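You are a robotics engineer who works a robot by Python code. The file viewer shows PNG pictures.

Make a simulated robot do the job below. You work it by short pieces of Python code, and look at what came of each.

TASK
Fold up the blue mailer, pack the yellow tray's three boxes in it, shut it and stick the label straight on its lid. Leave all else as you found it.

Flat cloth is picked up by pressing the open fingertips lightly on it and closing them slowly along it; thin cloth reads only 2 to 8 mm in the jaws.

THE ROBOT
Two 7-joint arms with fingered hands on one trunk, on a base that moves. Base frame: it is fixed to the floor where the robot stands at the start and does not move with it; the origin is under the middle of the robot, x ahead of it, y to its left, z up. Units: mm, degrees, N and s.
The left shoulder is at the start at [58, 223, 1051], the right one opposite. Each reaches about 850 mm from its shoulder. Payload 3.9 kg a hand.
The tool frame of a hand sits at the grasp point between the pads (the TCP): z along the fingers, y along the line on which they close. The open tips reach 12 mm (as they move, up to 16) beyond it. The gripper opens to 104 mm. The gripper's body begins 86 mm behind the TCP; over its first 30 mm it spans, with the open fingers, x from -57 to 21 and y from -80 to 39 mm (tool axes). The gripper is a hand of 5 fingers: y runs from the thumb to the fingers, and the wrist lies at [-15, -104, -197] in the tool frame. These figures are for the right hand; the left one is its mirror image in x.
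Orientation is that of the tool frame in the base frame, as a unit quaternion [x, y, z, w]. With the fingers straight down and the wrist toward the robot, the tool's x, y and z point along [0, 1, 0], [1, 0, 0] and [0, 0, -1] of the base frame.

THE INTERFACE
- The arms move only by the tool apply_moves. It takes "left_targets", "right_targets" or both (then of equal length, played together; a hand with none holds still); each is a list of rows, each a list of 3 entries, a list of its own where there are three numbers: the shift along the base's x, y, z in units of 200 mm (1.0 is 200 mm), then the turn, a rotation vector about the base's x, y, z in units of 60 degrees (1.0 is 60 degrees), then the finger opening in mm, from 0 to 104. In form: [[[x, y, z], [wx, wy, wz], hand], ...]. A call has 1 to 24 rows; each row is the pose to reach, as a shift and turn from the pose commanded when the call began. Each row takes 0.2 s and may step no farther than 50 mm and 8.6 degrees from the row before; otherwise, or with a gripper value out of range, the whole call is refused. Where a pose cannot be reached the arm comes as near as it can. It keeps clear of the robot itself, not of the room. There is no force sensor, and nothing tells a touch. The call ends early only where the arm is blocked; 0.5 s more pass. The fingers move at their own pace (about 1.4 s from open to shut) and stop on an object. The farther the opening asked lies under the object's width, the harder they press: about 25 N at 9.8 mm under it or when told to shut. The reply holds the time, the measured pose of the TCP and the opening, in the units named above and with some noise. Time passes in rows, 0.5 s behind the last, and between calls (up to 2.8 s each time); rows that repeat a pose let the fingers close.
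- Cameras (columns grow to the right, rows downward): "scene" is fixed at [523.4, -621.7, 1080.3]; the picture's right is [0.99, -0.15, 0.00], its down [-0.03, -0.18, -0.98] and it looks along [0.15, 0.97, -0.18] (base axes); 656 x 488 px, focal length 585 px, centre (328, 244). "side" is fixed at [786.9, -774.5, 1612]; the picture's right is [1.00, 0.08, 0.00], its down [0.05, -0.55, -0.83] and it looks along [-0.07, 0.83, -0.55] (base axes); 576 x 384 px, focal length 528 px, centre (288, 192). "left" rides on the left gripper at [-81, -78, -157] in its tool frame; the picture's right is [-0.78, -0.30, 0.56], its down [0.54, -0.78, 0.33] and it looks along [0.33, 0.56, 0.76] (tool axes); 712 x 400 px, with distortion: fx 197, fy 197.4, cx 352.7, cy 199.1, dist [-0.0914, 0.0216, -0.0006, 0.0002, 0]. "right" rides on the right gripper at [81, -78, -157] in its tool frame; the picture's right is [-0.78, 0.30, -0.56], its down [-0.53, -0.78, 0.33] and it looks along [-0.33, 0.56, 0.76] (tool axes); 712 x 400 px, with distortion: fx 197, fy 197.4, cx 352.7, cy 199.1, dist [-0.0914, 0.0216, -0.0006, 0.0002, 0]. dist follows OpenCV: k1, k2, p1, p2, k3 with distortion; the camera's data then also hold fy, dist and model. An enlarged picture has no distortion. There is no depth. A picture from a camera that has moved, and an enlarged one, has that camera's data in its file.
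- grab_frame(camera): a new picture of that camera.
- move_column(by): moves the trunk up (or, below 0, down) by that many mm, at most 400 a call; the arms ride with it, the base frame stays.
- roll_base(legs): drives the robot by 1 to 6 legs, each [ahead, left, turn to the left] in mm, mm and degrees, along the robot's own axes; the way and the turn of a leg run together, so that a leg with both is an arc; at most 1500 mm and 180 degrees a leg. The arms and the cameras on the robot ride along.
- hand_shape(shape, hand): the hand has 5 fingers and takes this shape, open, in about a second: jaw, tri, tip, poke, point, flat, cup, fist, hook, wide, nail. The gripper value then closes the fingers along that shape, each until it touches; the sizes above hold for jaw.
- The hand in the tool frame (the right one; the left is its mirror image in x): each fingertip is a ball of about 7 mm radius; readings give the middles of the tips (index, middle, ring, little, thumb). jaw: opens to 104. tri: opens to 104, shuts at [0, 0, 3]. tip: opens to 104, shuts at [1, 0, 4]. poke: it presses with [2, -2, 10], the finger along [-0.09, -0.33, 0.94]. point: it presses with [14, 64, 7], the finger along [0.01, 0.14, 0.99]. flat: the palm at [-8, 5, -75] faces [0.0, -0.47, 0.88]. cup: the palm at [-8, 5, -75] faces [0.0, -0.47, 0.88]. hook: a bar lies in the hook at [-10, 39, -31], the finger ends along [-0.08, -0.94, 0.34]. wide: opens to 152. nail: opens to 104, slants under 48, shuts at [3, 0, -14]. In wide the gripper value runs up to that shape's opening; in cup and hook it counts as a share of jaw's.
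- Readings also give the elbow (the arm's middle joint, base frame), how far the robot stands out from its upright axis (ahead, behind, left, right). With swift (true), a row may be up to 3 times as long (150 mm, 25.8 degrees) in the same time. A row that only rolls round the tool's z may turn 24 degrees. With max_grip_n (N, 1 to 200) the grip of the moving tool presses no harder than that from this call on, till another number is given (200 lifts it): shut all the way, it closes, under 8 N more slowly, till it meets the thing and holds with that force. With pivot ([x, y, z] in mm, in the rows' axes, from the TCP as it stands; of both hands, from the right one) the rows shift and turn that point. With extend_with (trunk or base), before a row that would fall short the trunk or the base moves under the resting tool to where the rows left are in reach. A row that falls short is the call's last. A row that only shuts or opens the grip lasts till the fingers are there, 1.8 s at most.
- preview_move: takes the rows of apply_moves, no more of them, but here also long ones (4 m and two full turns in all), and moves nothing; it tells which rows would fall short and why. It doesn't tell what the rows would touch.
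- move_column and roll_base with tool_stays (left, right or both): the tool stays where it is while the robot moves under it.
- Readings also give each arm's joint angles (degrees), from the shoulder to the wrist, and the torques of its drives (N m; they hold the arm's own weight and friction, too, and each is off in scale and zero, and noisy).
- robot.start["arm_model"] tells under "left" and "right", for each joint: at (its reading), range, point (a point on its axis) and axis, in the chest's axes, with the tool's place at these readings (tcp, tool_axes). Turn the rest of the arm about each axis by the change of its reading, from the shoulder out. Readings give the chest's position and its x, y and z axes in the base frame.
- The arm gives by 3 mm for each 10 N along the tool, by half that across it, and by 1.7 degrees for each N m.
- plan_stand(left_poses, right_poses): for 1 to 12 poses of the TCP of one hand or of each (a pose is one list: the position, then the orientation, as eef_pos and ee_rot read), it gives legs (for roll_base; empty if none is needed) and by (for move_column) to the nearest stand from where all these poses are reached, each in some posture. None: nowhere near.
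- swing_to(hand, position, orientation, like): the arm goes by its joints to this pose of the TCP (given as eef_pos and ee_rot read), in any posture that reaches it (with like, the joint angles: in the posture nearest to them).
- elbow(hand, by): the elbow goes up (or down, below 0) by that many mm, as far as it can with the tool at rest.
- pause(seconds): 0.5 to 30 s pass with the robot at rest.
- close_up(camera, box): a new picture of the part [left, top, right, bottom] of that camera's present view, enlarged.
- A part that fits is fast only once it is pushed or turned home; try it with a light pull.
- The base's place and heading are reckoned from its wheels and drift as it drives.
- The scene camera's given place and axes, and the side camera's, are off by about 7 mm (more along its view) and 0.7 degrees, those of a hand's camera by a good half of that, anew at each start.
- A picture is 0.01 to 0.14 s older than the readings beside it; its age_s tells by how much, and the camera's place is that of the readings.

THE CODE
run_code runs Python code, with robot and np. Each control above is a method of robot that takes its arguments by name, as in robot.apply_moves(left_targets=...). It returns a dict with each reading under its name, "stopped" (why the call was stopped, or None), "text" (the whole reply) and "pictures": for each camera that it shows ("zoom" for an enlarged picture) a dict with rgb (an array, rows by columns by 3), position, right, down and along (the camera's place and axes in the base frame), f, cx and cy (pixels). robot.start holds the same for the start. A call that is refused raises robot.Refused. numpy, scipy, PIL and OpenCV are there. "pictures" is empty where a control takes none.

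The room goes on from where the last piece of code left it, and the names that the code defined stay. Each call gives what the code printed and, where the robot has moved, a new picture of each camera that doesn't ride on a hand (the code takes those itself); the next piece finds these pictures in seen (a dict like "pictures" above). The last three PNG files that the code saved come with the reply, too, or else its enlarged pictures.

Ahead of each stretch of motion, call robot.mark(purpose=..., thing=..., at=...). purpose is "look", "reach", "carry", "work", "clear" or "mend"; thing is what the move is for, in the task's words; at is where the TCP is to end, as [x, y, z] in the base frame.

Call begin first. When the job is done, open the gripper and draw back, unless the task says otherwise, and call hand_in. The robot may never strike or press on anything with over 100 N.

Request:
begin()

```text
The code runs in /workdir/runs/start0.
time_s: 0.0
left_eef_pos: [414.9, 433.2, 945.2]
left_ee_rot: [0.707, 0.707, -0.002, 0.0]
left_grip_width: 103.3
left_shape: jaw
left_fingertips: [[-5.7, 58.3, 3.6], [10.7, 59.1, 4.0], [27.8, 59.5, -0.1], [42.6, 56.4, -18.8], [-0.5, -59.4, 1.7]]
left_joint angles: [22.8, 67.1, 23.8, 120.3, 70.9, -98.9, 19.4]
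left_joint torques: [7.82, 13.06, 4.76, 1.32, -0.08, 0.79, 0.15]
left_elbow: [104.7, 526.4, 939.0]
right_eef_pos: [436.3, -8.3, 996.4]
right_ee_rot: [0.707, 0.708, -0.001, 0.0]
right_grip_width: 103.6
right_shape: jaw
right_fingertips: [[6.1, 58.5, 3.7], [-11.7, 59.0, 4.6], [-28.0, 58.9, -0.2], [-43.2, 57.2, -19.1], [0.4, -59.2, 2.5]]
right_joint angles: [107.3, 18.6, -69.3, 116.3, -111.5, 110.5, -91.3]
right_joint torques: [15.09, 0.34, 6.59, -1.74, -0.77, -0.15, 0.02]
right_elbow: [374.1, -309.1, 1098.0]
trunk travel left (down, up): [-175.0, 216.0]
robot x, y, heading: [3.1, 1.0, 0.1]
stands out: [513.0, 424.0, 603.0, 374.0]
chest position: [19.1, 3.2, 1056.2]
chest axes: [[0.9858, -0.0003, -0.1678], [0.0, 1.0, -0.0018], [0.1678, 0.0018, 0.9858]]
at 0 s; pictures: scene, side
```

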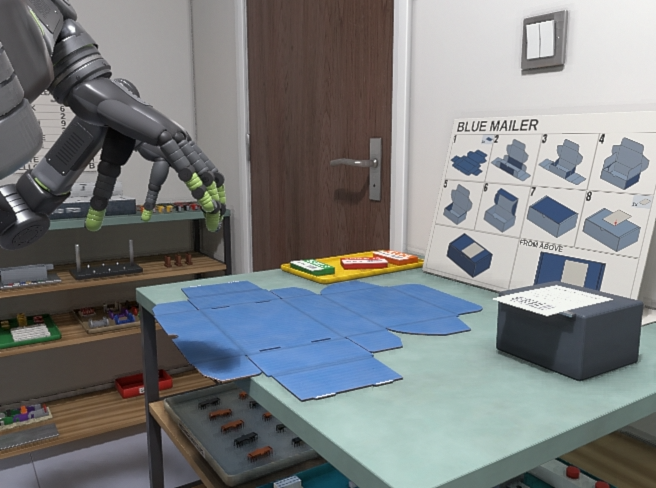

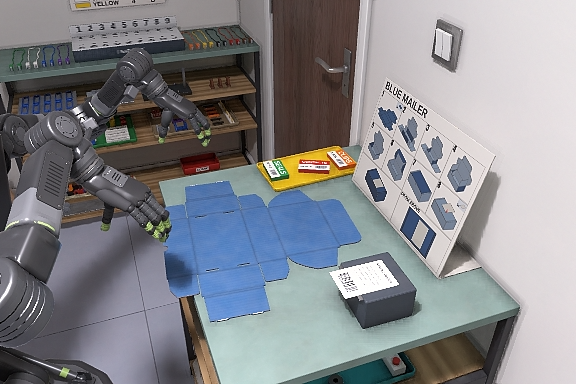

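```python
from PIL import Image
import json
def save(p,name):
    Image.fromarray(np.asarray(p['rgb']).astype(np.uint8)).save(name)
print(robot.start.keys())
print(json.dumps(robot.start['arm_model'],default=str)[:3000])
z=robot.close_up(camera='scene',box=[420,105,656,305]); save(z['pictures']['zoom'],'a.png'); print(z['text']); print(z['pictures']['zoom']['rgb'].shape)
z=robot.close_up(camera='side',box=[150,160,380,335]); save(z['pictures']['zoom'],'b.png')
z=robot.close_up(camera='scene',box=[140,240,500,420]); save(z['pictures']['zoom'],'c.png')
```

```text
dict_keys(['stopped', 'text', 'time_s', 'left_eef_pos', 'left_ee_rot', 'left_grip_width', 'left_shape', 'left_fingertips', 'left_joint angles', 'left_joint torques', 'left_elbow', 'right_eef_pos', 'right_ee_rot', 'right_grip_width', 'right_shape', 'right_fingertips', 'right_joint angles', 'right_joint torques', 'right_elbow', 'trunk travel left (down, up)', 'robot x, y, heading', 'stands out', 'chest position', 'chest axes', 'pictures', 'arm_model'])
{"left": {"at": [22.83, 67.09, 23.77, 120.25, 70.92, -98.89, 19.39], "range": [[-66.0, 170.0], [-23.0, 147.0], [-147.0, 147.0], [2.0, 144.0], [-164.0, 164.0], [-115.0, 115.0], [-172.0, 172.0]], "point": [[38.5, 151.6, 0.7], [38.5, 221.2, 0.8], [53.4, 311.8, -34.2], [102.0, 526.3, -102.1], [162.7, 511.8, -25.4], [271.1, 444.0, 135.6], [311.1, 444.1, 97.9]], "axis": [[0.0003, -1.0, -0.0018], [0.9212, -0.0004, 0.3892], [-0.1512, -0.9218, 0.3569], [0.6995, -0.3549, -0.6203], [-0.5272, 0.3298, -0.7832], [-0.2274, -0.9428, -0.2439], [-0.7274, -0.0021, 0.6862]], "slides": [false, false, false, false, false, false, false], "tcp": [407.2, 429.6, -41.3], "tool_axes": [[-0.0004, 1.0, 0.0026], [0.9858, 0.0, 0.168], [0.168, 0.0026, -0.9858]]}, "right": {"at": [107.3, 18.64, -69.33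, 116.32, -111.53, 110.48, -91.34], "range": [[-66.0, 170.0], [-23.0, 147.0], [-147.0, 147.0], [2.0, 144.0], [-164.0, 164.0], [-115.0, 115.0], [-172.0, 172.0]], "point": [[38.6, -155.4, 0.2], [38.6, -224.9, 0.1], [127.5, -256.4, 27.8], [338.5, -312.0, 101.1], [333.1, -219.3, 135.0], [283.8, -26.9, 188.1], [323.7, -26.8, 150.3]], "axis": [[0.0003, -1.0, -0.0018], [0.2986, 0.0018, -0.9544], [0.9044, -0.3199, 0.2824], [-0.387, -0.3361, 0.8586], [-0.2399, 0.9358, 0.2582], [-0.6862, 0.0247, -0.727], [0.7272, 0.002, -0.6864]], "slides": [false, false, false, false, false, false, false], "tcp": [419.8, -11.4, 11.2], "tool_axes": [[-0.0006, 1.0, 0.0023], [0.9858, 0.0002, 0.1677], [0.1677, 0.0024, -0.9858]]}}
2.44 times; it has an f, cx and cy of its own
(488, 656, 3)
at 0 s; pictures: a.png, b.png, c.png
```

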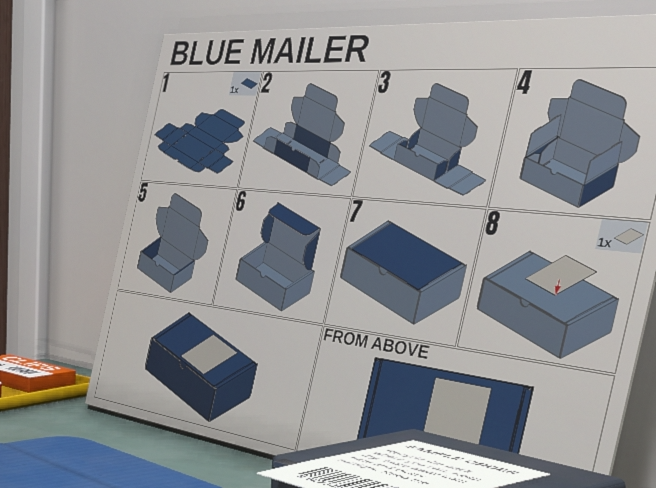

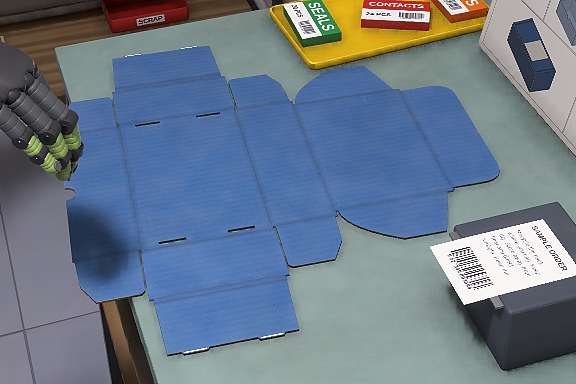

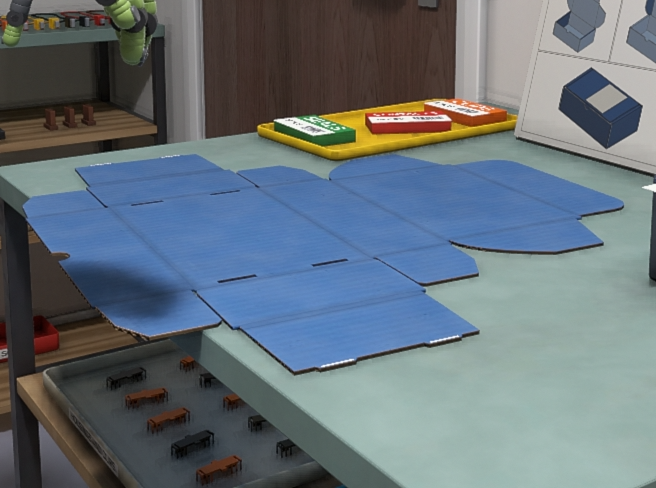

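```python
z=robot.close_up(camera='scene',box=[445,125,555,207]); save(z['pictures']['zoom'],'a.png'); print(z['text'])
z=robot.close_up(camera='scene',box=[535,125,656,215]); save(z['pictures']['zoom'],'b.png')
z=robot.close_up(camera='scene',box=[435,178,545,260]); save(z['pictures']['zoom'],'c.png')
```

```text
5.95 times; it has an f, cx and cy of its own
at 0 s; pictures: a.png, b.png, c.png
```

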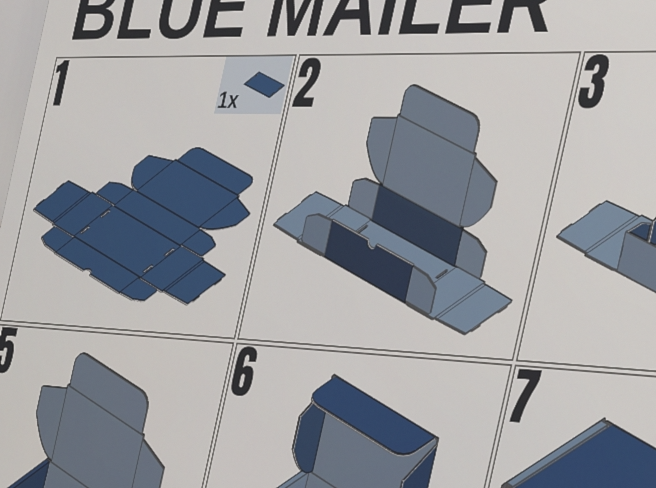

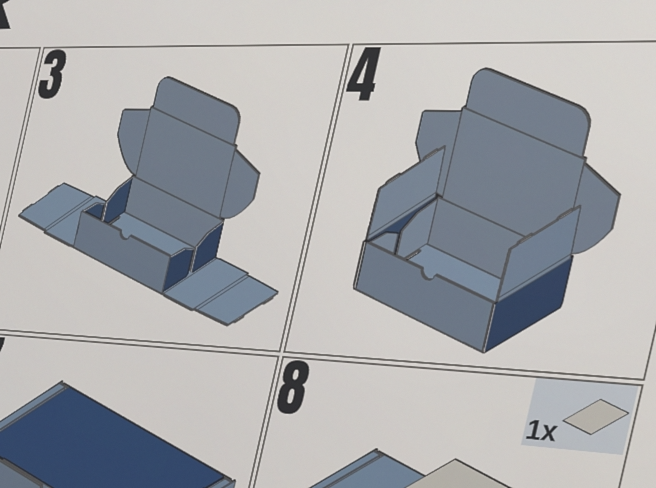

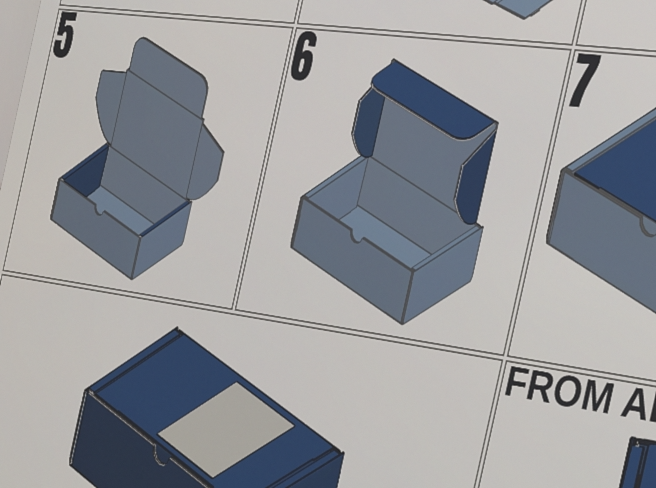

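```python
z=robot.close_up(camera='scene',box=[520,185,656,290]); save(z['pictures']['zoom'],'a.png'); print(z['text'])
z=robot.close_up(camera='side',box=[350,170,470,280]); save(z['pictures']['zoom'],'b.png')
z=robot.close_up(camera='side',box=[320,240,430,335]); save(z['pictures']['zoom'],'c.png')
```

```text
4.65 times; it has an f, cx and cy of its own
at 0 s; pictures: a.png, b.png, c.png
```

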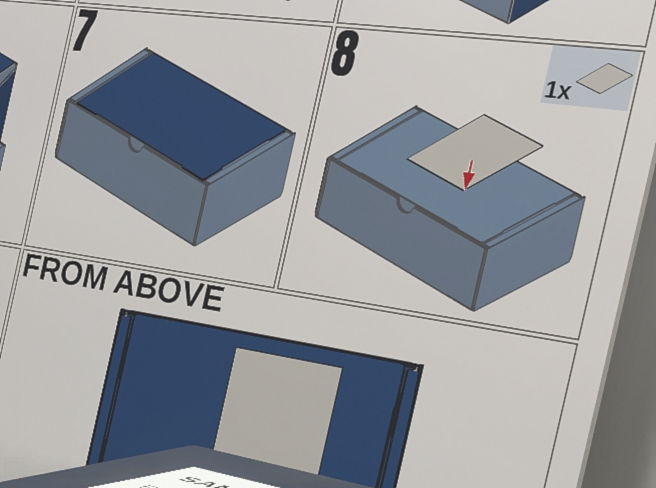

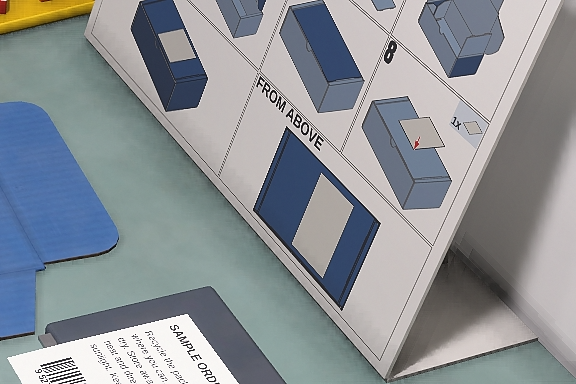

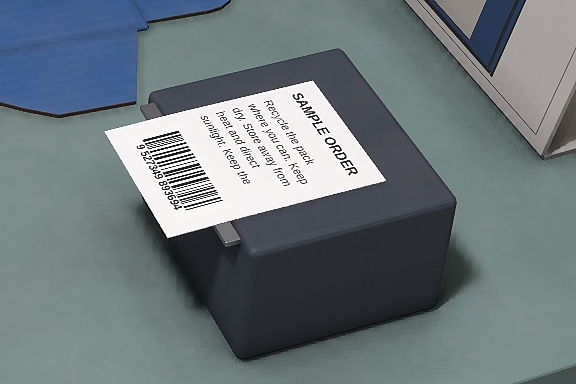

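```python
L=robot.grab_frame(camera='left'); R=robot.grab_frame(camera='right')
print(L['pictures'].keys(), {k:v for k,v in L['pictures']['left'].items() if k!='rgb'})
print({k:v for k,v in R['pictures']['right'].items() if k!='rgb'})
def up(p,name,s=2):
    im=Image.fromarray(np.asarray(p['rgb']).astype(np.uint8)); im.resize((im.width*s,im.height*s),Image.LANCZOS).save(name)
up(L['pictures']['left'],'a.png'); up(R['pictures']['right'],'b.png')
print({k:v for k,v in robot.start['pictures']['scene'].items() if k!='rgb'})
print({k:v for k,v in robot.start['pictures']['side'].items() if k!='rgb'})
```

```text
dict_keys(['left']) {'position': array([ 337.7,  349.9, 1102.3]), 'right': array([-0.2957, -0.7781, -0.5542]), 'down': array([-0.7782,  0.5327, -0.3327]), 'along': array([ 0.5541,  0.3329, -0.7629]), 'f': 197.0, 'cx': 352.7, 'cy': 199.1, 'fy': 197.4, 'dist': array([-0.0914,  0.0216, -0.0006,  0.0002,  0.    ]), 'model': 'radial', 'age_s': 0.029}
{'position': array([ 359. ,   74.7, 1154. ]), 'right': array([ 0.2979, -0.7752,  0.5571]), 'down': array([-0.7774, -0.5357, -0.3297]), 'along': array([ 0.554 , -0.3349, -0.7622]), 'f': 197.0, 'cx': 352.7, 'cy': 199.1, 'fy': 197.4, 'dist': array([-0.0914,  0.0216, -0.0006,  0.0002,  0.    ]), 'model': 'radial', 'age_s': 0.025}
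{'position': array([ 523.4, -621.7, 1080.3]), 'right': array([ 0.9885, -0.1514,  0.    ]), 'down': array([-0.0275, -0.1797, -0.9833]), 'along': array([ 0.1488,  0.972 , -0.1818]), 'f': 584.7, 'cx': 328.0, 'cy': 244.0, 'age_s': 0.075}
{'position': array([ 786.9, -774.5, 1612. ]), 'right': array([0.9966, 0.0824, 0.    ]), 'down': array([ 0.0456, -0.5518, -0.8327]), 'along': array([-0.0686,  0.8299, -0.5537]), 'f': 527.5, 'cx': 288.0, 'cy': 192.0, 'age_s': 0.076}
at 0 s; pictures: a.png, b.png
```

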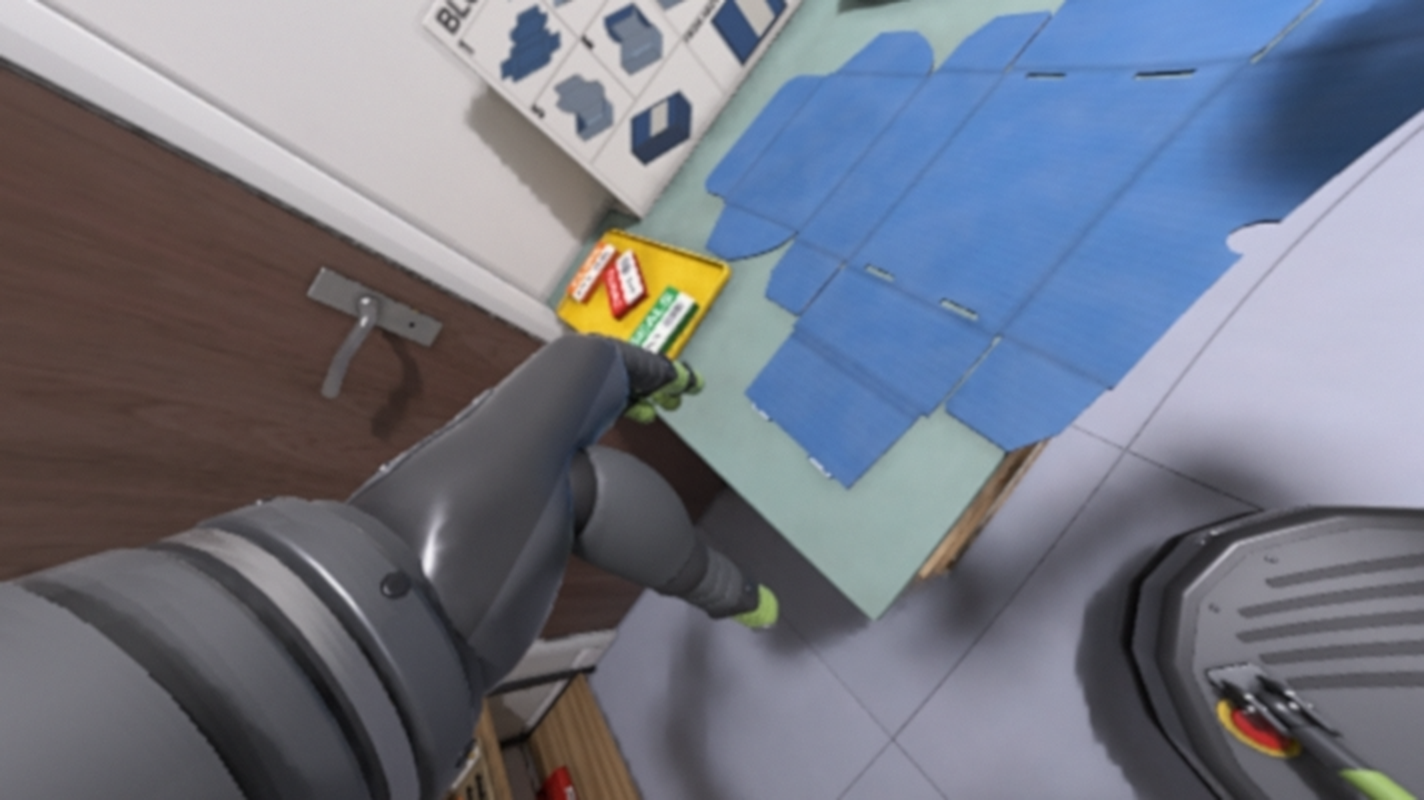

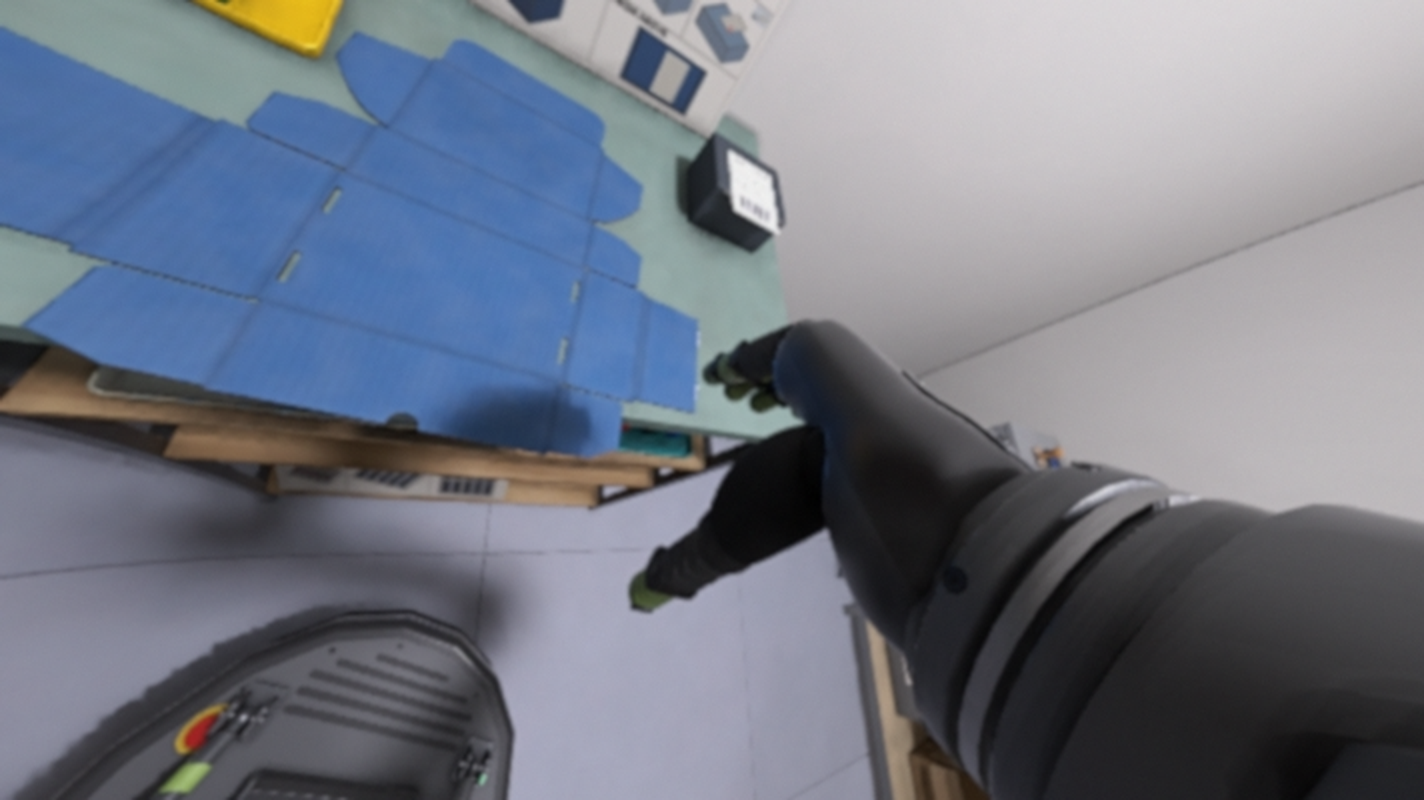

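```python
import cv2
from scipy.spatial.transform import Rotation as Rot
from scipy.optimize import least_squares
def ray(p,u,v):
    f=p['f']; fy=p.get('fy',f)
    if 'dist' in p and p['dist'] is not None and np.any(p['dist']):
        K=np.array([[f,0,p['cx']],[0,fy,p['cy']],[0,0,1.]])
        x,y=cv2.undistortPointsIter(np.array([[[u,v]]],float),K,np.array(p['dist'],float),None,None,(3,100,1e-9))[0,0]
    else:
        x=(u-p['cx'])/f; y=(v-p['cy'])/fy
    d=np.array(p['along'])+x*np.array(p['right'])+y*np.array(p['down'])
    return np.array(p['position'],float),d/np.linalg.norm(d)
def proj(p,X):
    X=np.asarray(X,float); d=X-np.array(p['position'])
    z=d@np.array(p['along']); x=d@np.array(p['right'])/z; y=d@np.array(p['down'])/z
    if 'dist' in p and p['dist'] is not None:
        k1,k2,p1,p2,k3=p['dist']; r2=x*x+y*y; c=1+k1*r2+k2*r2*r2+k3*r2**3
        x,y=x*c+2*p1*x*y+p2*(r2+2*x*x), y*c+p1*(r2+2*y*y)+2*p2*x*y
    return np.stack([p['f']*x+p['cx'],p.get('fy',p['f'])*y+p['cy']],-1)
def onz(p,u,v,z):
    o,d=ray(p,u,v); return o+d*(z-o[2])/d[2]
def tri(*obs):
    A=np.zeros((3,3));b=np.zeros(3);rs=[]
    for p,u,v in obs:
        o,d=ray(p,u,v);M=np.eye(3)-np.outer(d,d);A+=M;b+=M@o;rs.append((o,M))
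    X=np.linalg.solve(A,b)
    return X,[round(float(np.linalg.norm(M@(X-o))),1) for o,M in rs]
def rect(p,z,x0,x1,y0,y1,s=2):
    # top view: picture up = +x, picture left = +y
    xs=np.arange(x1,x0,-1/s); ys=np.arange(y1,y0,-1/s)
    X,Y=np.meshgrid(xs,ys,indexing='ij')
    uv=proj(p,np.stack([X,Y,np.full_like(X,z)],-1)).astype(np.float32)
    return cv2.remap(np.asarray(p['rgb']).astype(np.uint8),uv[...,0],uv[...,1],cv2.INTER_CUBIC)
def zoom(cam,box,name=None):
    p=robot.close_up(camera=cam,box=box)['pictures']['zoom']
    if name: save(p,name)
    return p
np.set_printoptions(precision=1,suppress=True,linewidth=160)
L0=L['pictures']['left'];R0=R['pictures']['right']
S0=robot.start['pictures']['scene'];D0=robot.start['pictures']['side']
zs=zoom('scene',[140,240,500,420]); zd=zoom('side',[150,160,380,335])
zl=zoom('left',[340,0,680,250],'a.png'); zr=zoom('right',[0,0,380,240],'b.png')
print({k:v for k,v in zl.items() if k!='rgb'})
print({k:v for k,v in zs.items() if k!='rgb'})
# slots centres
pts={'sRf':[(zs,237.5,278.5),(zd,173,241),(R0,563/2,351/2),(L0,1165/2,73/2)],
'sRb':[(zs,330,263),(zd,242,229),(R0,575/2,291/2),(L0,1046/2,75/2)],
'sLf':[(zs,147,203),(zd,147,124),(R0,289/2,267/2),(L0,959/2,308/2)],
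'sLb':[(zs,225,192.5),(zd,208,115),(R0,332/2,200/2),(L0,880/2,272/2)]}
for k,o in pts.items():
    print(k,tri(*o),tri(*o[:2]),tri(*o[2:]))
```

```text
{'position': array([ 337.7,  349.9, 1102.3]), 'right': array([-0.3, -0.8, -0.6]), 'down': array([-0.8,  0.5, -0.3]), 'along': array([ 0.6,  0.3, -0.8]), 'f': 285.8, 'cx': 111.3, 'cy': 317.9, 'age_s': 0.029}
{'position': array([ 523.4, -621.7, 1080.3]), 'right': array([ 1. , -0.2,  0. ]), 'down': array([-0. , -0.2, -1. ]), 'along': array([ 0.1,  1. , -0.2]), 'f': 1065.5, 'cx': 342.6, 'cy': 87.3, 'age_s': 0.075}
sRf (array([551.6,  78.2, 822.2]), [7.1, 5.4, 1.5, 4.8]) (array([552.9,  85.1, 818.4]), [5.7, 5.7]) (array([546.9,  79.3, 826.7]), [2.2, 2.2])
sRb (array([618.1, 101.2, 821.5]), [7.8, 6.3, 2.1, 5.2]) (array([620.2, 107.3, 818.8]), [6.5, 6.5]) (array([611.2, 102.4, 826.7]), [2.0, 2.0])
sLf (array([484.5, 268.5, 823.3]), [8.1, 6.9, 0.9, 4.1]) (array([484.6, 278.5, 818.9]), [7.0, 7.0]) (array([481.9, 267.2, 825.6]), [2.2, 2.2])
sLb (array([550.9, 291.5, 822.5]), [8.4, 7.5, 0.8, 4.6]) (array([552.1, 299.8, 819.7]), [7.5, 7.5]) (array([547.3, 289.9, 824.6]), [2.2, 2.2])
at 0 s; pictures: a.png, b.png
```

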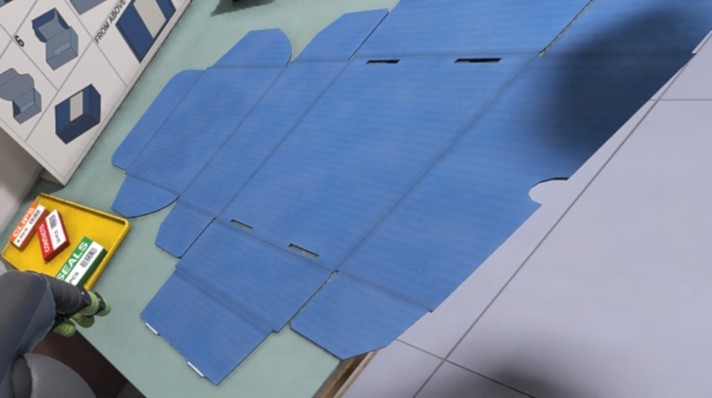

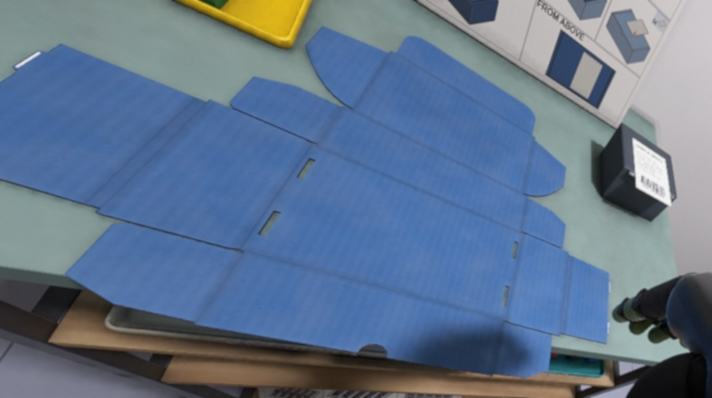

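```python
def grid(img,x0,x1,y0,y1,s,step=50):
    img=img.copy()
    for x in np.arange(np.ceil(x0/step)*step,x1,step):
        r=int((x1-x)*s); cv2.line(img,(0,r),(12,r),(255,0,0),1); cv2.putText(img,str(int(x)),(14,r+4),0,0.4,(255,0,0),1)
    for y in np.arange(np.ceil(y0/step)*step,y1,step):
        c=int((y1-y)*s); cv2.line(img,(c,0),(c,12),(255,0,0),1); cv2.putText(img,str(int(y)),(c-12,24),0,0.4,(255,0,0),1)
    return img
def top(p,z,name,x0=350,x1=1050,y0=-250,y1=650,s=1.4):
    Image.fromarray(grid(rect(p,z,x0,x1,y0,y1,s),x0,x1,y0,y1,s)).save(name)
zd2=zoom('side',[130,120,470,350])
top(zd2,823,'a.png'); top(zl,823,'b.png'); top(zr,823,'c.png')
```

```text
at 0 s; pictures: a.png, b.png, c.png
```

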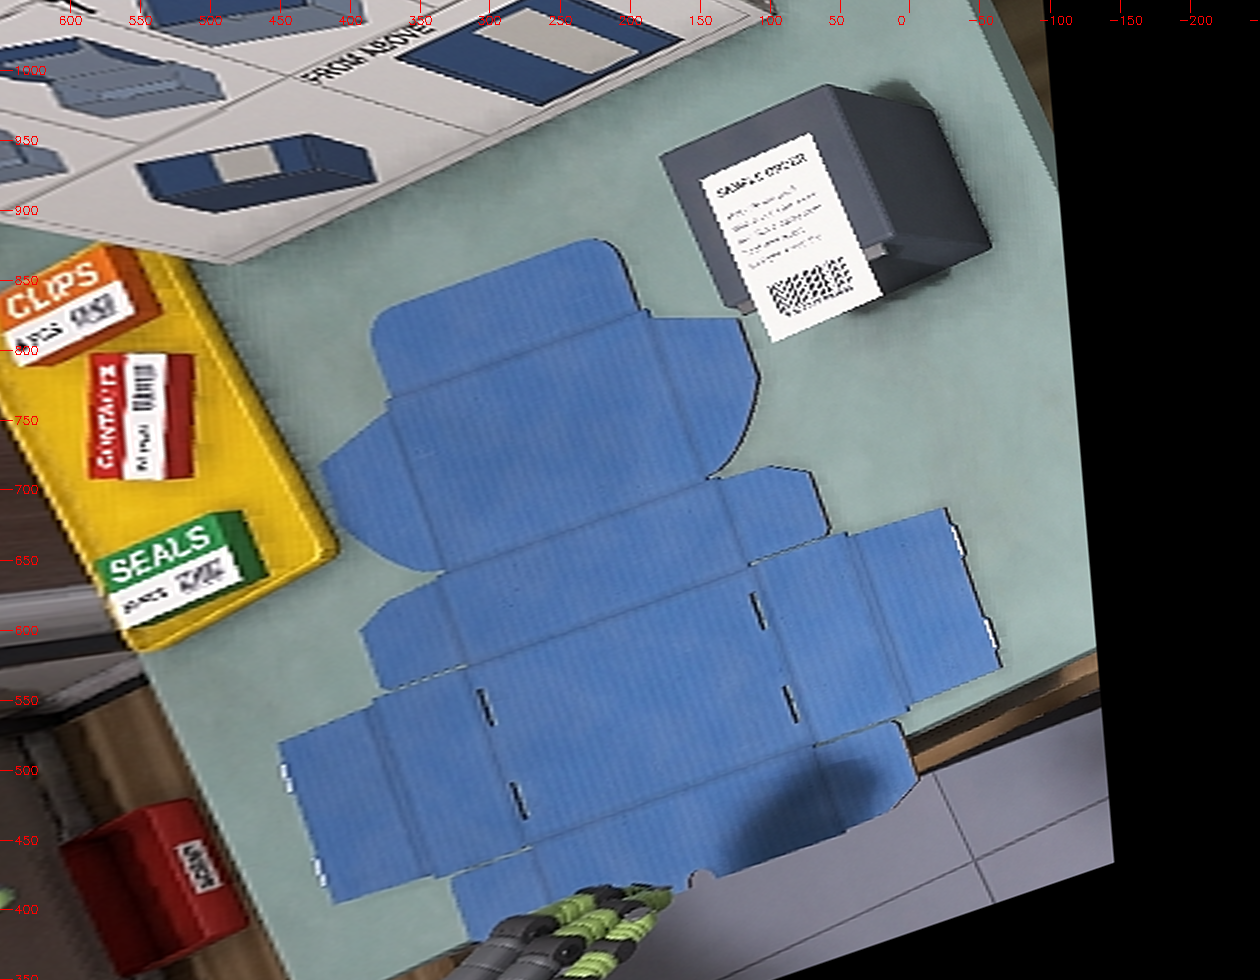

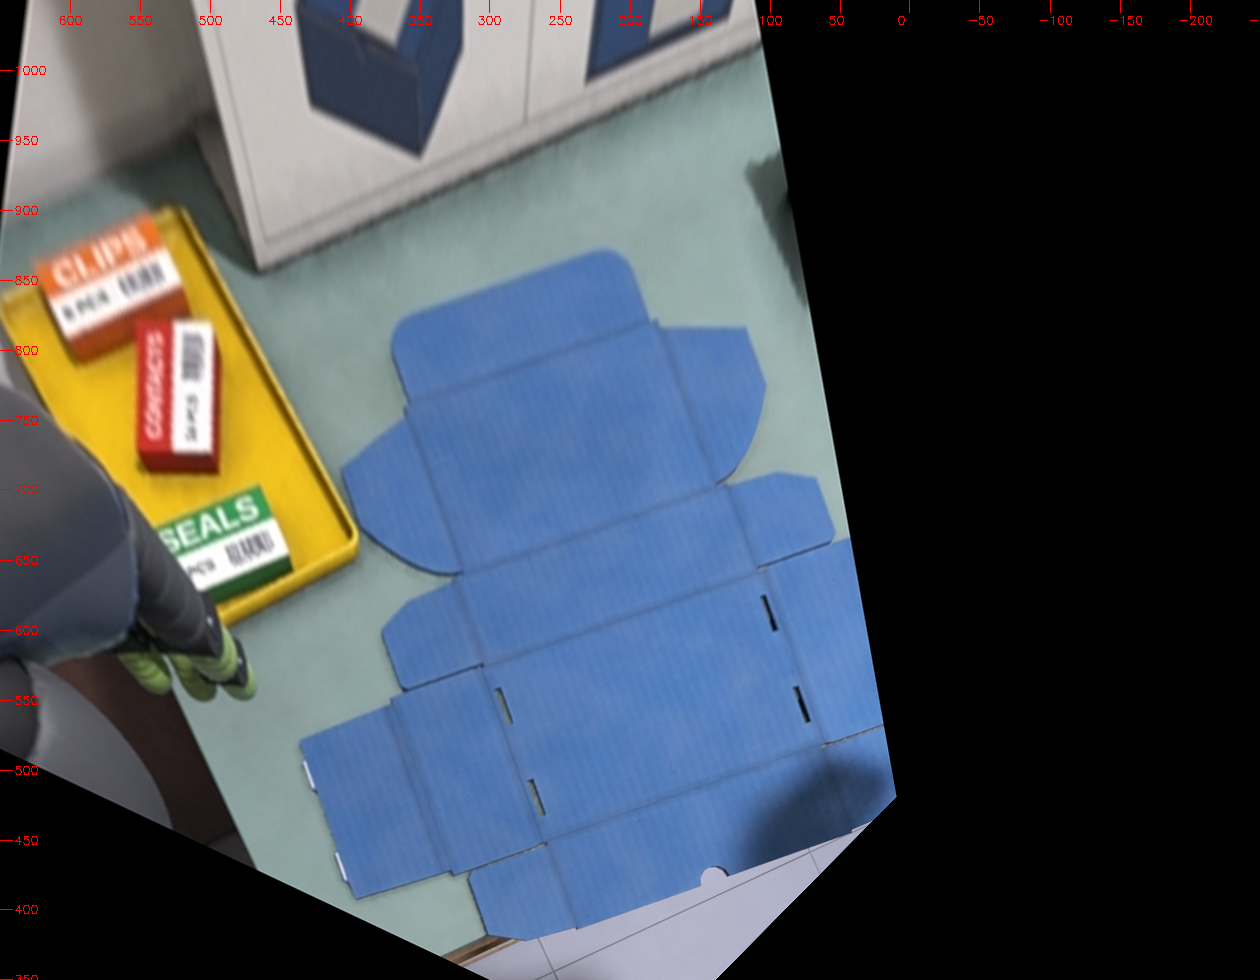

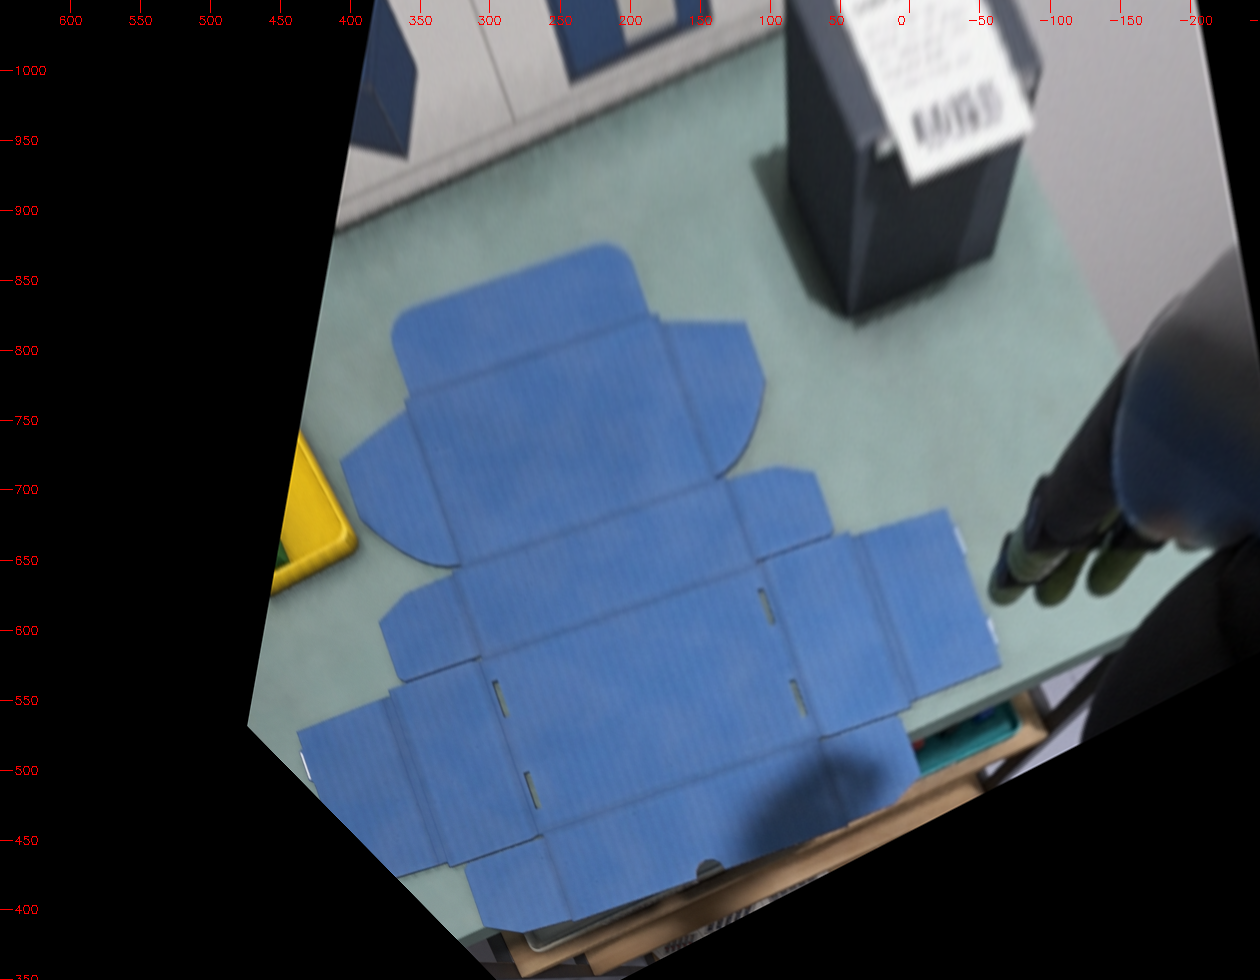

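```python
z1=zoom('scene',[285,335,415,415],'a.png'); z2=zoom('scene',[375,275,495,355],'b.png'); z3=zoom('scene',[0,50,270,260],'c.png')
```

```text
at 0 s; pictures: a.png, b.png, c.png
```

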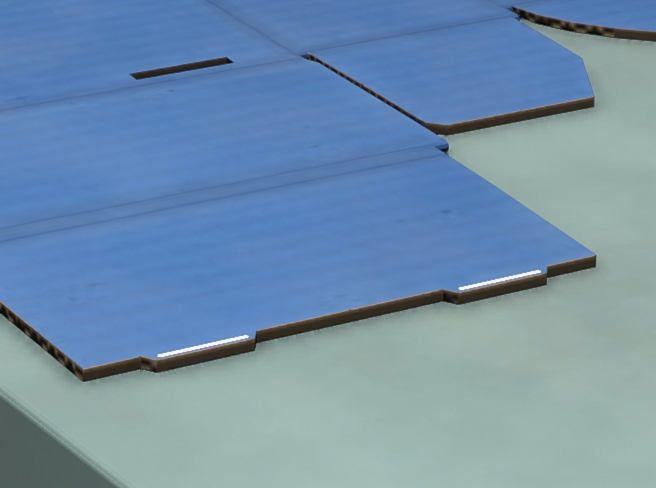

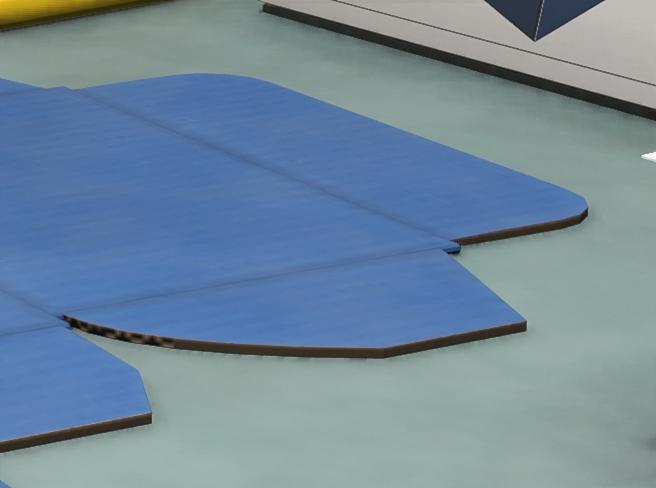

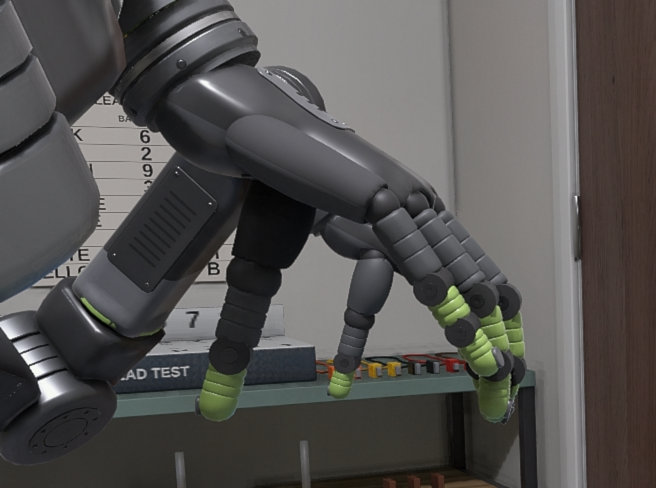

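```python
def tips(st,h):
    P=np.array(st[h+'_eef_pos']);Rm=Rot.from_quat(st[h+'_ee_rot']).as_matrix()
    return P+np.array(st[h+'_fingertips'])@Rm.T
def mark(p,pts,name,col=(255,0,0),r=3,s=1):
    im=np.asarray(p['rgb']).astype(np.uint8).copy()
    if s!=1: im=cv2.resize(im,None,fx=s,fy=s,interpolation=cv2.INTER_CUBIC)
    for q in proj(p,np.array(pts)):
        if np.all(np.abs(q)<5000): cv2.circle(im,(int(round(q[0]*s)),int(round(q[1]*s))),r,col,1)
    Image.fromarray(im).save(name)
st0=robot.start
T=np.vstack([tips(st0,'left'),tips(st0,'right')])
z4=zoom('side',[90,110,230,250]); z5=zoom('scene',[75,150,245,250])
mark(z4,T,'a.png',s=2); mark(z5,T,'b.png',s=2)
print(T); print(proj(z4,T)*2); print(proj(z5,T)*2)
```

```text
[[ 473.2  427.5  941.5]
 [ 474.   443.9  941. ]
 [ 474.4  461.   945.1]
 [ 471.4  475.9  963.7]
 [ 355.5  432.7  943.7]
 [ 494.8   -2.1  992.6]
 [ 495.3  -19.9  991.7]
 [ 495.2  -36.2  996.6]
 [ 493.6  -51.4 1015.5]
 [ 377.1   -8.   994. ]]
[[833.6 201.7]
 [842.4 186.3]
 [849.8 162.4]
 [846.8 114.1]
 [595.9 182.9]
 [622.5 669.6]
 [610.3 703.7]
 [595.  722.7]
 [569.7 706.6]
 [285.5 659.6]]
[[1045.9  607.4]
 [1052.5  600. ]
 [1056.7  573.5]
 [1043.5  488.5]
 [ 518.7  605.2]
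 [1055.2  648.8]
 [1053.8  674.3]
 [1046.6  655.8]
 [1022.2  522.9]
 [ 137.2  664.2]]
at 0 s; pictures: a.png, b.png
```

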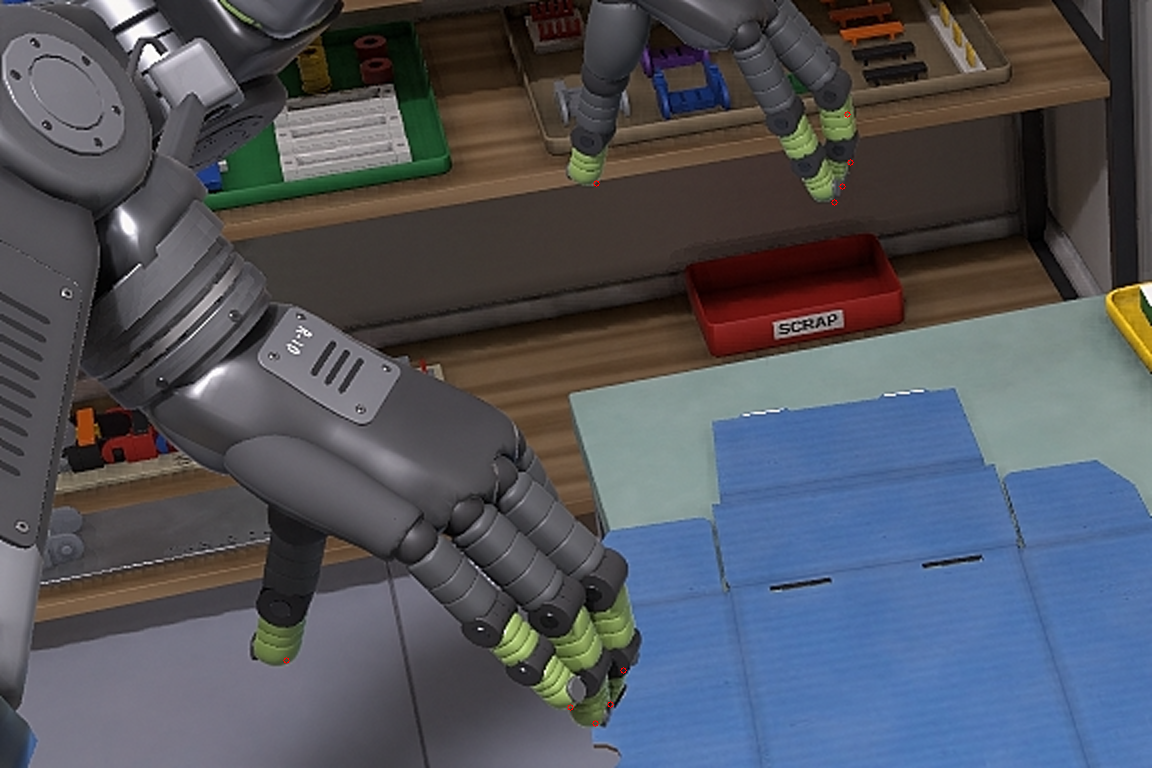

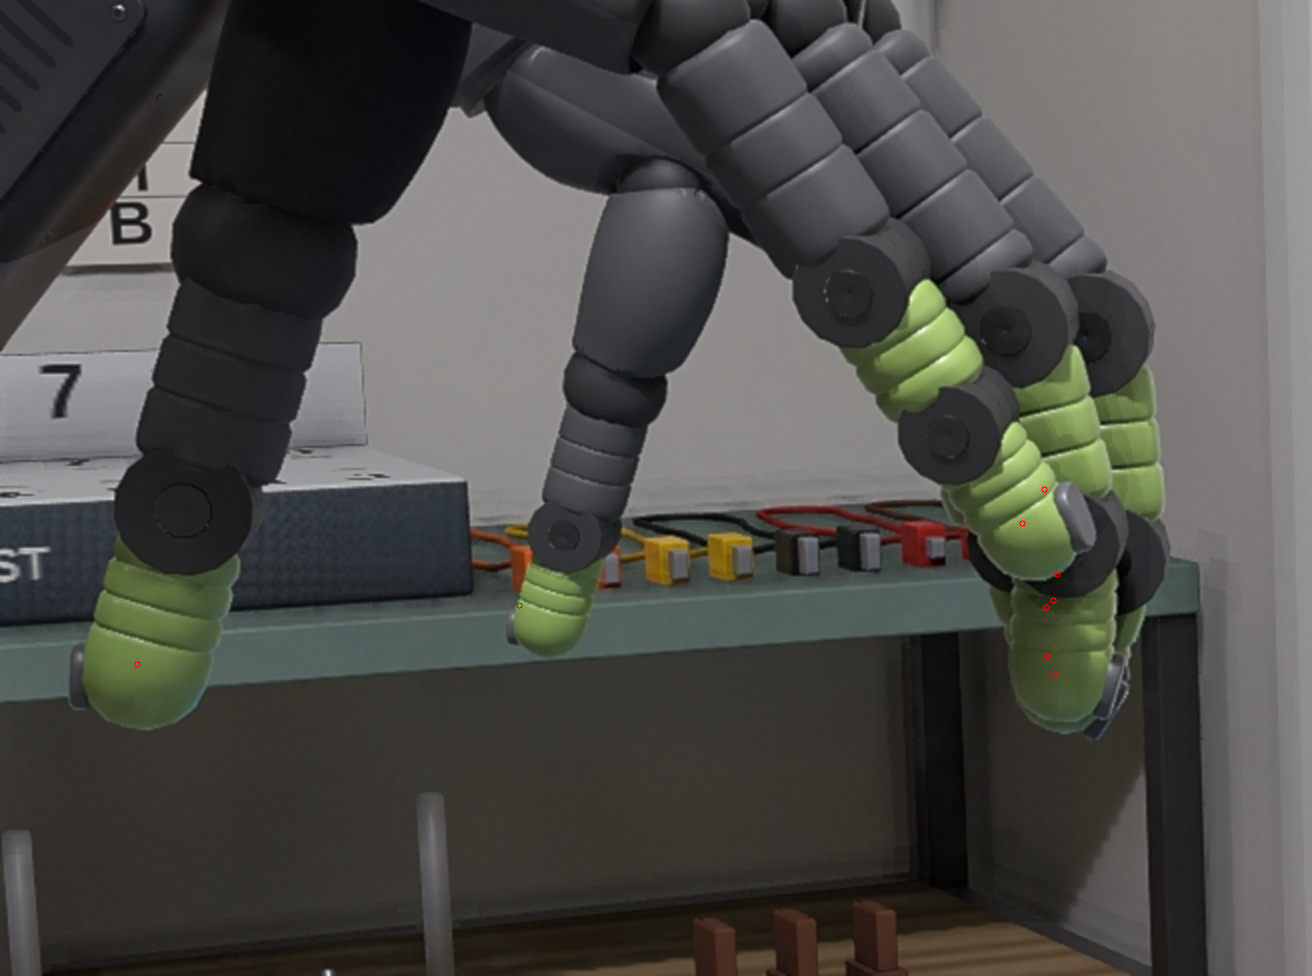

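```python
def unrect(p,c,r,z=823,x1=1050,y1=650,s=1.4):
    return tuple(proj(p,[x1-r/s,y1-c/s,z]))
side=dict(sRf=(790,704),sRb=(758,611),sLf=(520,800),sLb=(486,707),iRb=(946,508),iRf=(1000,667),iLb=(279,744),iLf=(335,903),dR=(740,320),dL=(319,466),lR=(648,310),lL=(387,400),eR=(810,472),eL=(360,632),no=(701,869))
left=dict(sRf=(802,704),sRb=(769,613),sLf=(536,797),sLb=(504,706),iLb=(301,739),iLf=(357,899),dR=(746,328),dL=(342,469),lR=(657,319),lL=(404,408),eR=(816,478),eL=(382,631),no=(713,866))
right=dict(sRf=(798,697),sRb=(766,606),sLf=(532,789),sLb=(500,698),iRb=(946,509),iRf=(1000,666),iLb=(297,732),dR=(746,322),dL=(341,463),lR=(658,313),lL=(405,401),eR=(814,472),eL=(379,623),no=(709,859))
OBS=[]  # (cam, pic, u, v, name or xyz, sigma_px)
for k,(c,r) in side.items(): OBS.append(('side',zd2,*unrect(zd2,c,r),k,0.7))
for k,(c,r) in left.items(): OBS.append(('left',zl,*unrect(zl,c,r),k,0.7))
for k,(c,r) in right.items(): OBS.append(('right',zr,*unrect(zr,c,r),k,0.7))
for k,(u,v) in dict(sRf=(237.5,278.5),sRb=(330,263),sLf=(147,203),sLb=(225,192.5),iLb=(197,154),iLf=(75,167.5)).items(): OBS.append(('scene',zs,u,v,k,0.8))
for k,(u,v) in dict(iRf=(84,368),iRb=(596,255)).items(): OBS.append(('scene',z1,u,v,k,1.5))
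for k,(u,v) in dict(dR=(526,321),lR=(461,245)).items(): OBS.append(('scene',z2,u,v,k,1.5))
OBS+=[('scene',z5,147/2,676/2,T[9],3),('scene',z5,549/2,626/2,T[4],2),('scene',z5,1062/2,678/2,T[6],5),
      ('side',z4,277/2,648/2,T[9],1.5),('side',z4,584/2,171/2,T[4],1.2),('side',z4,821/2,189/2,T[0],1.5)]
print(proj(L0,T[:5])*2, proj(R0,T[5:])*2)
def corr(p,c):
    # c: rotation vector (rad) and shift (mm) in the camera's own axes
    q=dict(p); M=np.array([p['right'],p['down'],p['along']]).T
    U,_,Vt=np.linalg.svd(M); M=U@Vt
    q['position']=np.array(p['position'])+M@c[3:6]
    M2=M@Rot.from_rotvec(c[:3]).as_matrix()
    q['right'],q['down'],q['along']=M2.T
    return q
names=list(side); cams=['scene','side','left','right']
def BA(OBS,extra=None):
    def unpack(x):
        C={c:x[6*i:6*i+6] for i,c in enumerate(cams)}; z=x[24]
        P={n:np.array([x[25+2*i],x[26+2*i],z]) for i,n in enumerate(names)}
        return C,P,z
    def res(x):
        C,P,z=unpack(x); r=[]
        for cam,p,u,v,k,s in OBS:
            X=P[k] if isinstance(k,str) else k
            r+=list((proj(corr(p,C[cam]),X)-[u,v])/s)
        for c in cams:
            a,b=(0.5,5) if c in('scene','side') else (0.3,2.5)
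            r+=list(C[c][:3]/np.radians(a))+list(C[c][3:]/np.array([b,b,b*1.6]))
        return np.array(r)
    x0=np.zeros(25+2*len(names)); x0[24]=823
    for i,n in enumerate(names): x0[25+2*i:27+2*i]=[1050-side[n][1]/1.4,650-side[n][0]/1.4]
    s=least_squares(res,x0,loss='soft_l1',x_scale='jac'); 
    cov=np.linalg.inv(s.jac.T@s.jac)
    return unpack(s.x),s,np.sqrt(np.diag(cov))
(C,P,zt),s,sd=BA(OBS)
print(zt,sd[24:29],np.sqrt(np.mean(s.fun**2)))
for c in cams: print(c,np.degrees(C[c][:3]).round(2).tolist(),C[c][3:])
for n in names: print(n,P[n])
print(s.fun[-36:-24])
```

```text
[[685.5 379.5]
 [664.2 394.2]
 [638.3 406.9]
 [598.3 414.4]
 [749.6 599.8]] [[723.1 378.5]
 [745.6 395.2]
 [771.  407.4]
 [812.2 413.3]
 [658.1 598.2]]
822.9644256105867 [1.2 1.  1.8 1.2 1.9] 0.5265870337622205
scene [0.36, -0.64, -0.07] [3.  1.6 8.9]
side [-0.4, 0.3, -0.03] [-1.2 -3.6 -4.4]
left [0.35, -0.05, -0.0] [-5.2 -0.7  1.1]
right [0.21, 0.37, 0.02] [ 2.8  2.4 -4.9]
sRf [553.4  76.7 823. ]
sRb [619.7 100.  823. ]
sLf [486.2 269.4 823. ]
sLb [552.3 292.6 823. ]
iRb [692.3 -31.4 823. ]
iRf [578.  -70.7 823. ]
iLb [528.  439.4 823. ]
iLf [413.1 399.1 823. ]
dR [827.7 114.9 823. ]
dL [724.4 409.1 823. ]
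lR [834.9 179.2 823. ]
lL [770.5 363.4 823. ]
eR [718.4  64.9 823. ]
eL [606.9 380.6 823. ]
no [436.1 141.7 823. ]
[-0.2 -0.1  0.  -0.7  0.8  0.9 -0.2  0.1 -0.1 -0.5  0.2  0. ]
at 0 s; pictures: none, as the robot has not moved
```

```python
def cc(cam,p): return corr(p,C[cam])
class Fr:
    def __init__(s,x,y,deg,z=820.):
        s.o=np.array([x,y,z],float); s.deg=deg; s.R=Rot.from_euler('z',deg,degrees=True).as_matrix()
    def w(s,p): return s.o+np.asarray(p,float)@s.R.T
    def l(s,p): return (np.asarray(p,float)-s.o)@s.R
B=Fr(552.9,184.7,19.3)
for n in names: print(n,B.l(P[n]))
def topB(p,h,name,u0=-170,u1=360,v0=-290,v1=290,s=2,F=None,step=20,lines=False):
    F=F or B
    us=np.arange(u1,u0,-1/s); vs=np.arange(v1,v0,-1/s); U,V=np.meshgrid(us,vs,indexing='ij')
    uv=proj(p,F.w(np.stack([U,V,np.full_like(U,h)],-1))).astype(np.float32)
    im=cv2.remap(np.asarray(p['rgb']).astype(np.uint8),uv[...,0],uv[...,1],cv2.INTER_CUBIC)
    im=grid(im,u0,u1,v0,v1,s,step)
    if name: Image.fromarray(im).save(name)
    return im
topB(cc('side',zd),3,'a.png'); topB(cc('left',zl),3,'b.png'); topB(cc('side',zd2),0,'c.png',u0=-200,u1=550,v0=-450,v1=550,s=1.2,step=50)
```

```text
sRf [ -35.2 -102.1    3. ]
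sRb [  35. -102.    3.]
sLf [-34.9 102.    3. ]
sLb [ 35.1 102.1   3. ]
iRb [  60.2 -250.     3. ]
iRf [ -60.7 -249.3    3. ]
iLb [ 60.7 248.6   3. ]
iLf [-61.  248.5   3. ]
dR [ 236.3 -156.7    3. ]
dL [236.1 155.1   3. ]
lR [264.3 -98.4   3. ]
lL [264.4  96.7   3. ]
eR [ 116.6 -167.8    3. ]
eL [115.7 167.    3. ]
no [-124.5   -2.     3. ]
at 0 s; pictures: a.png, b.png, c.png
```

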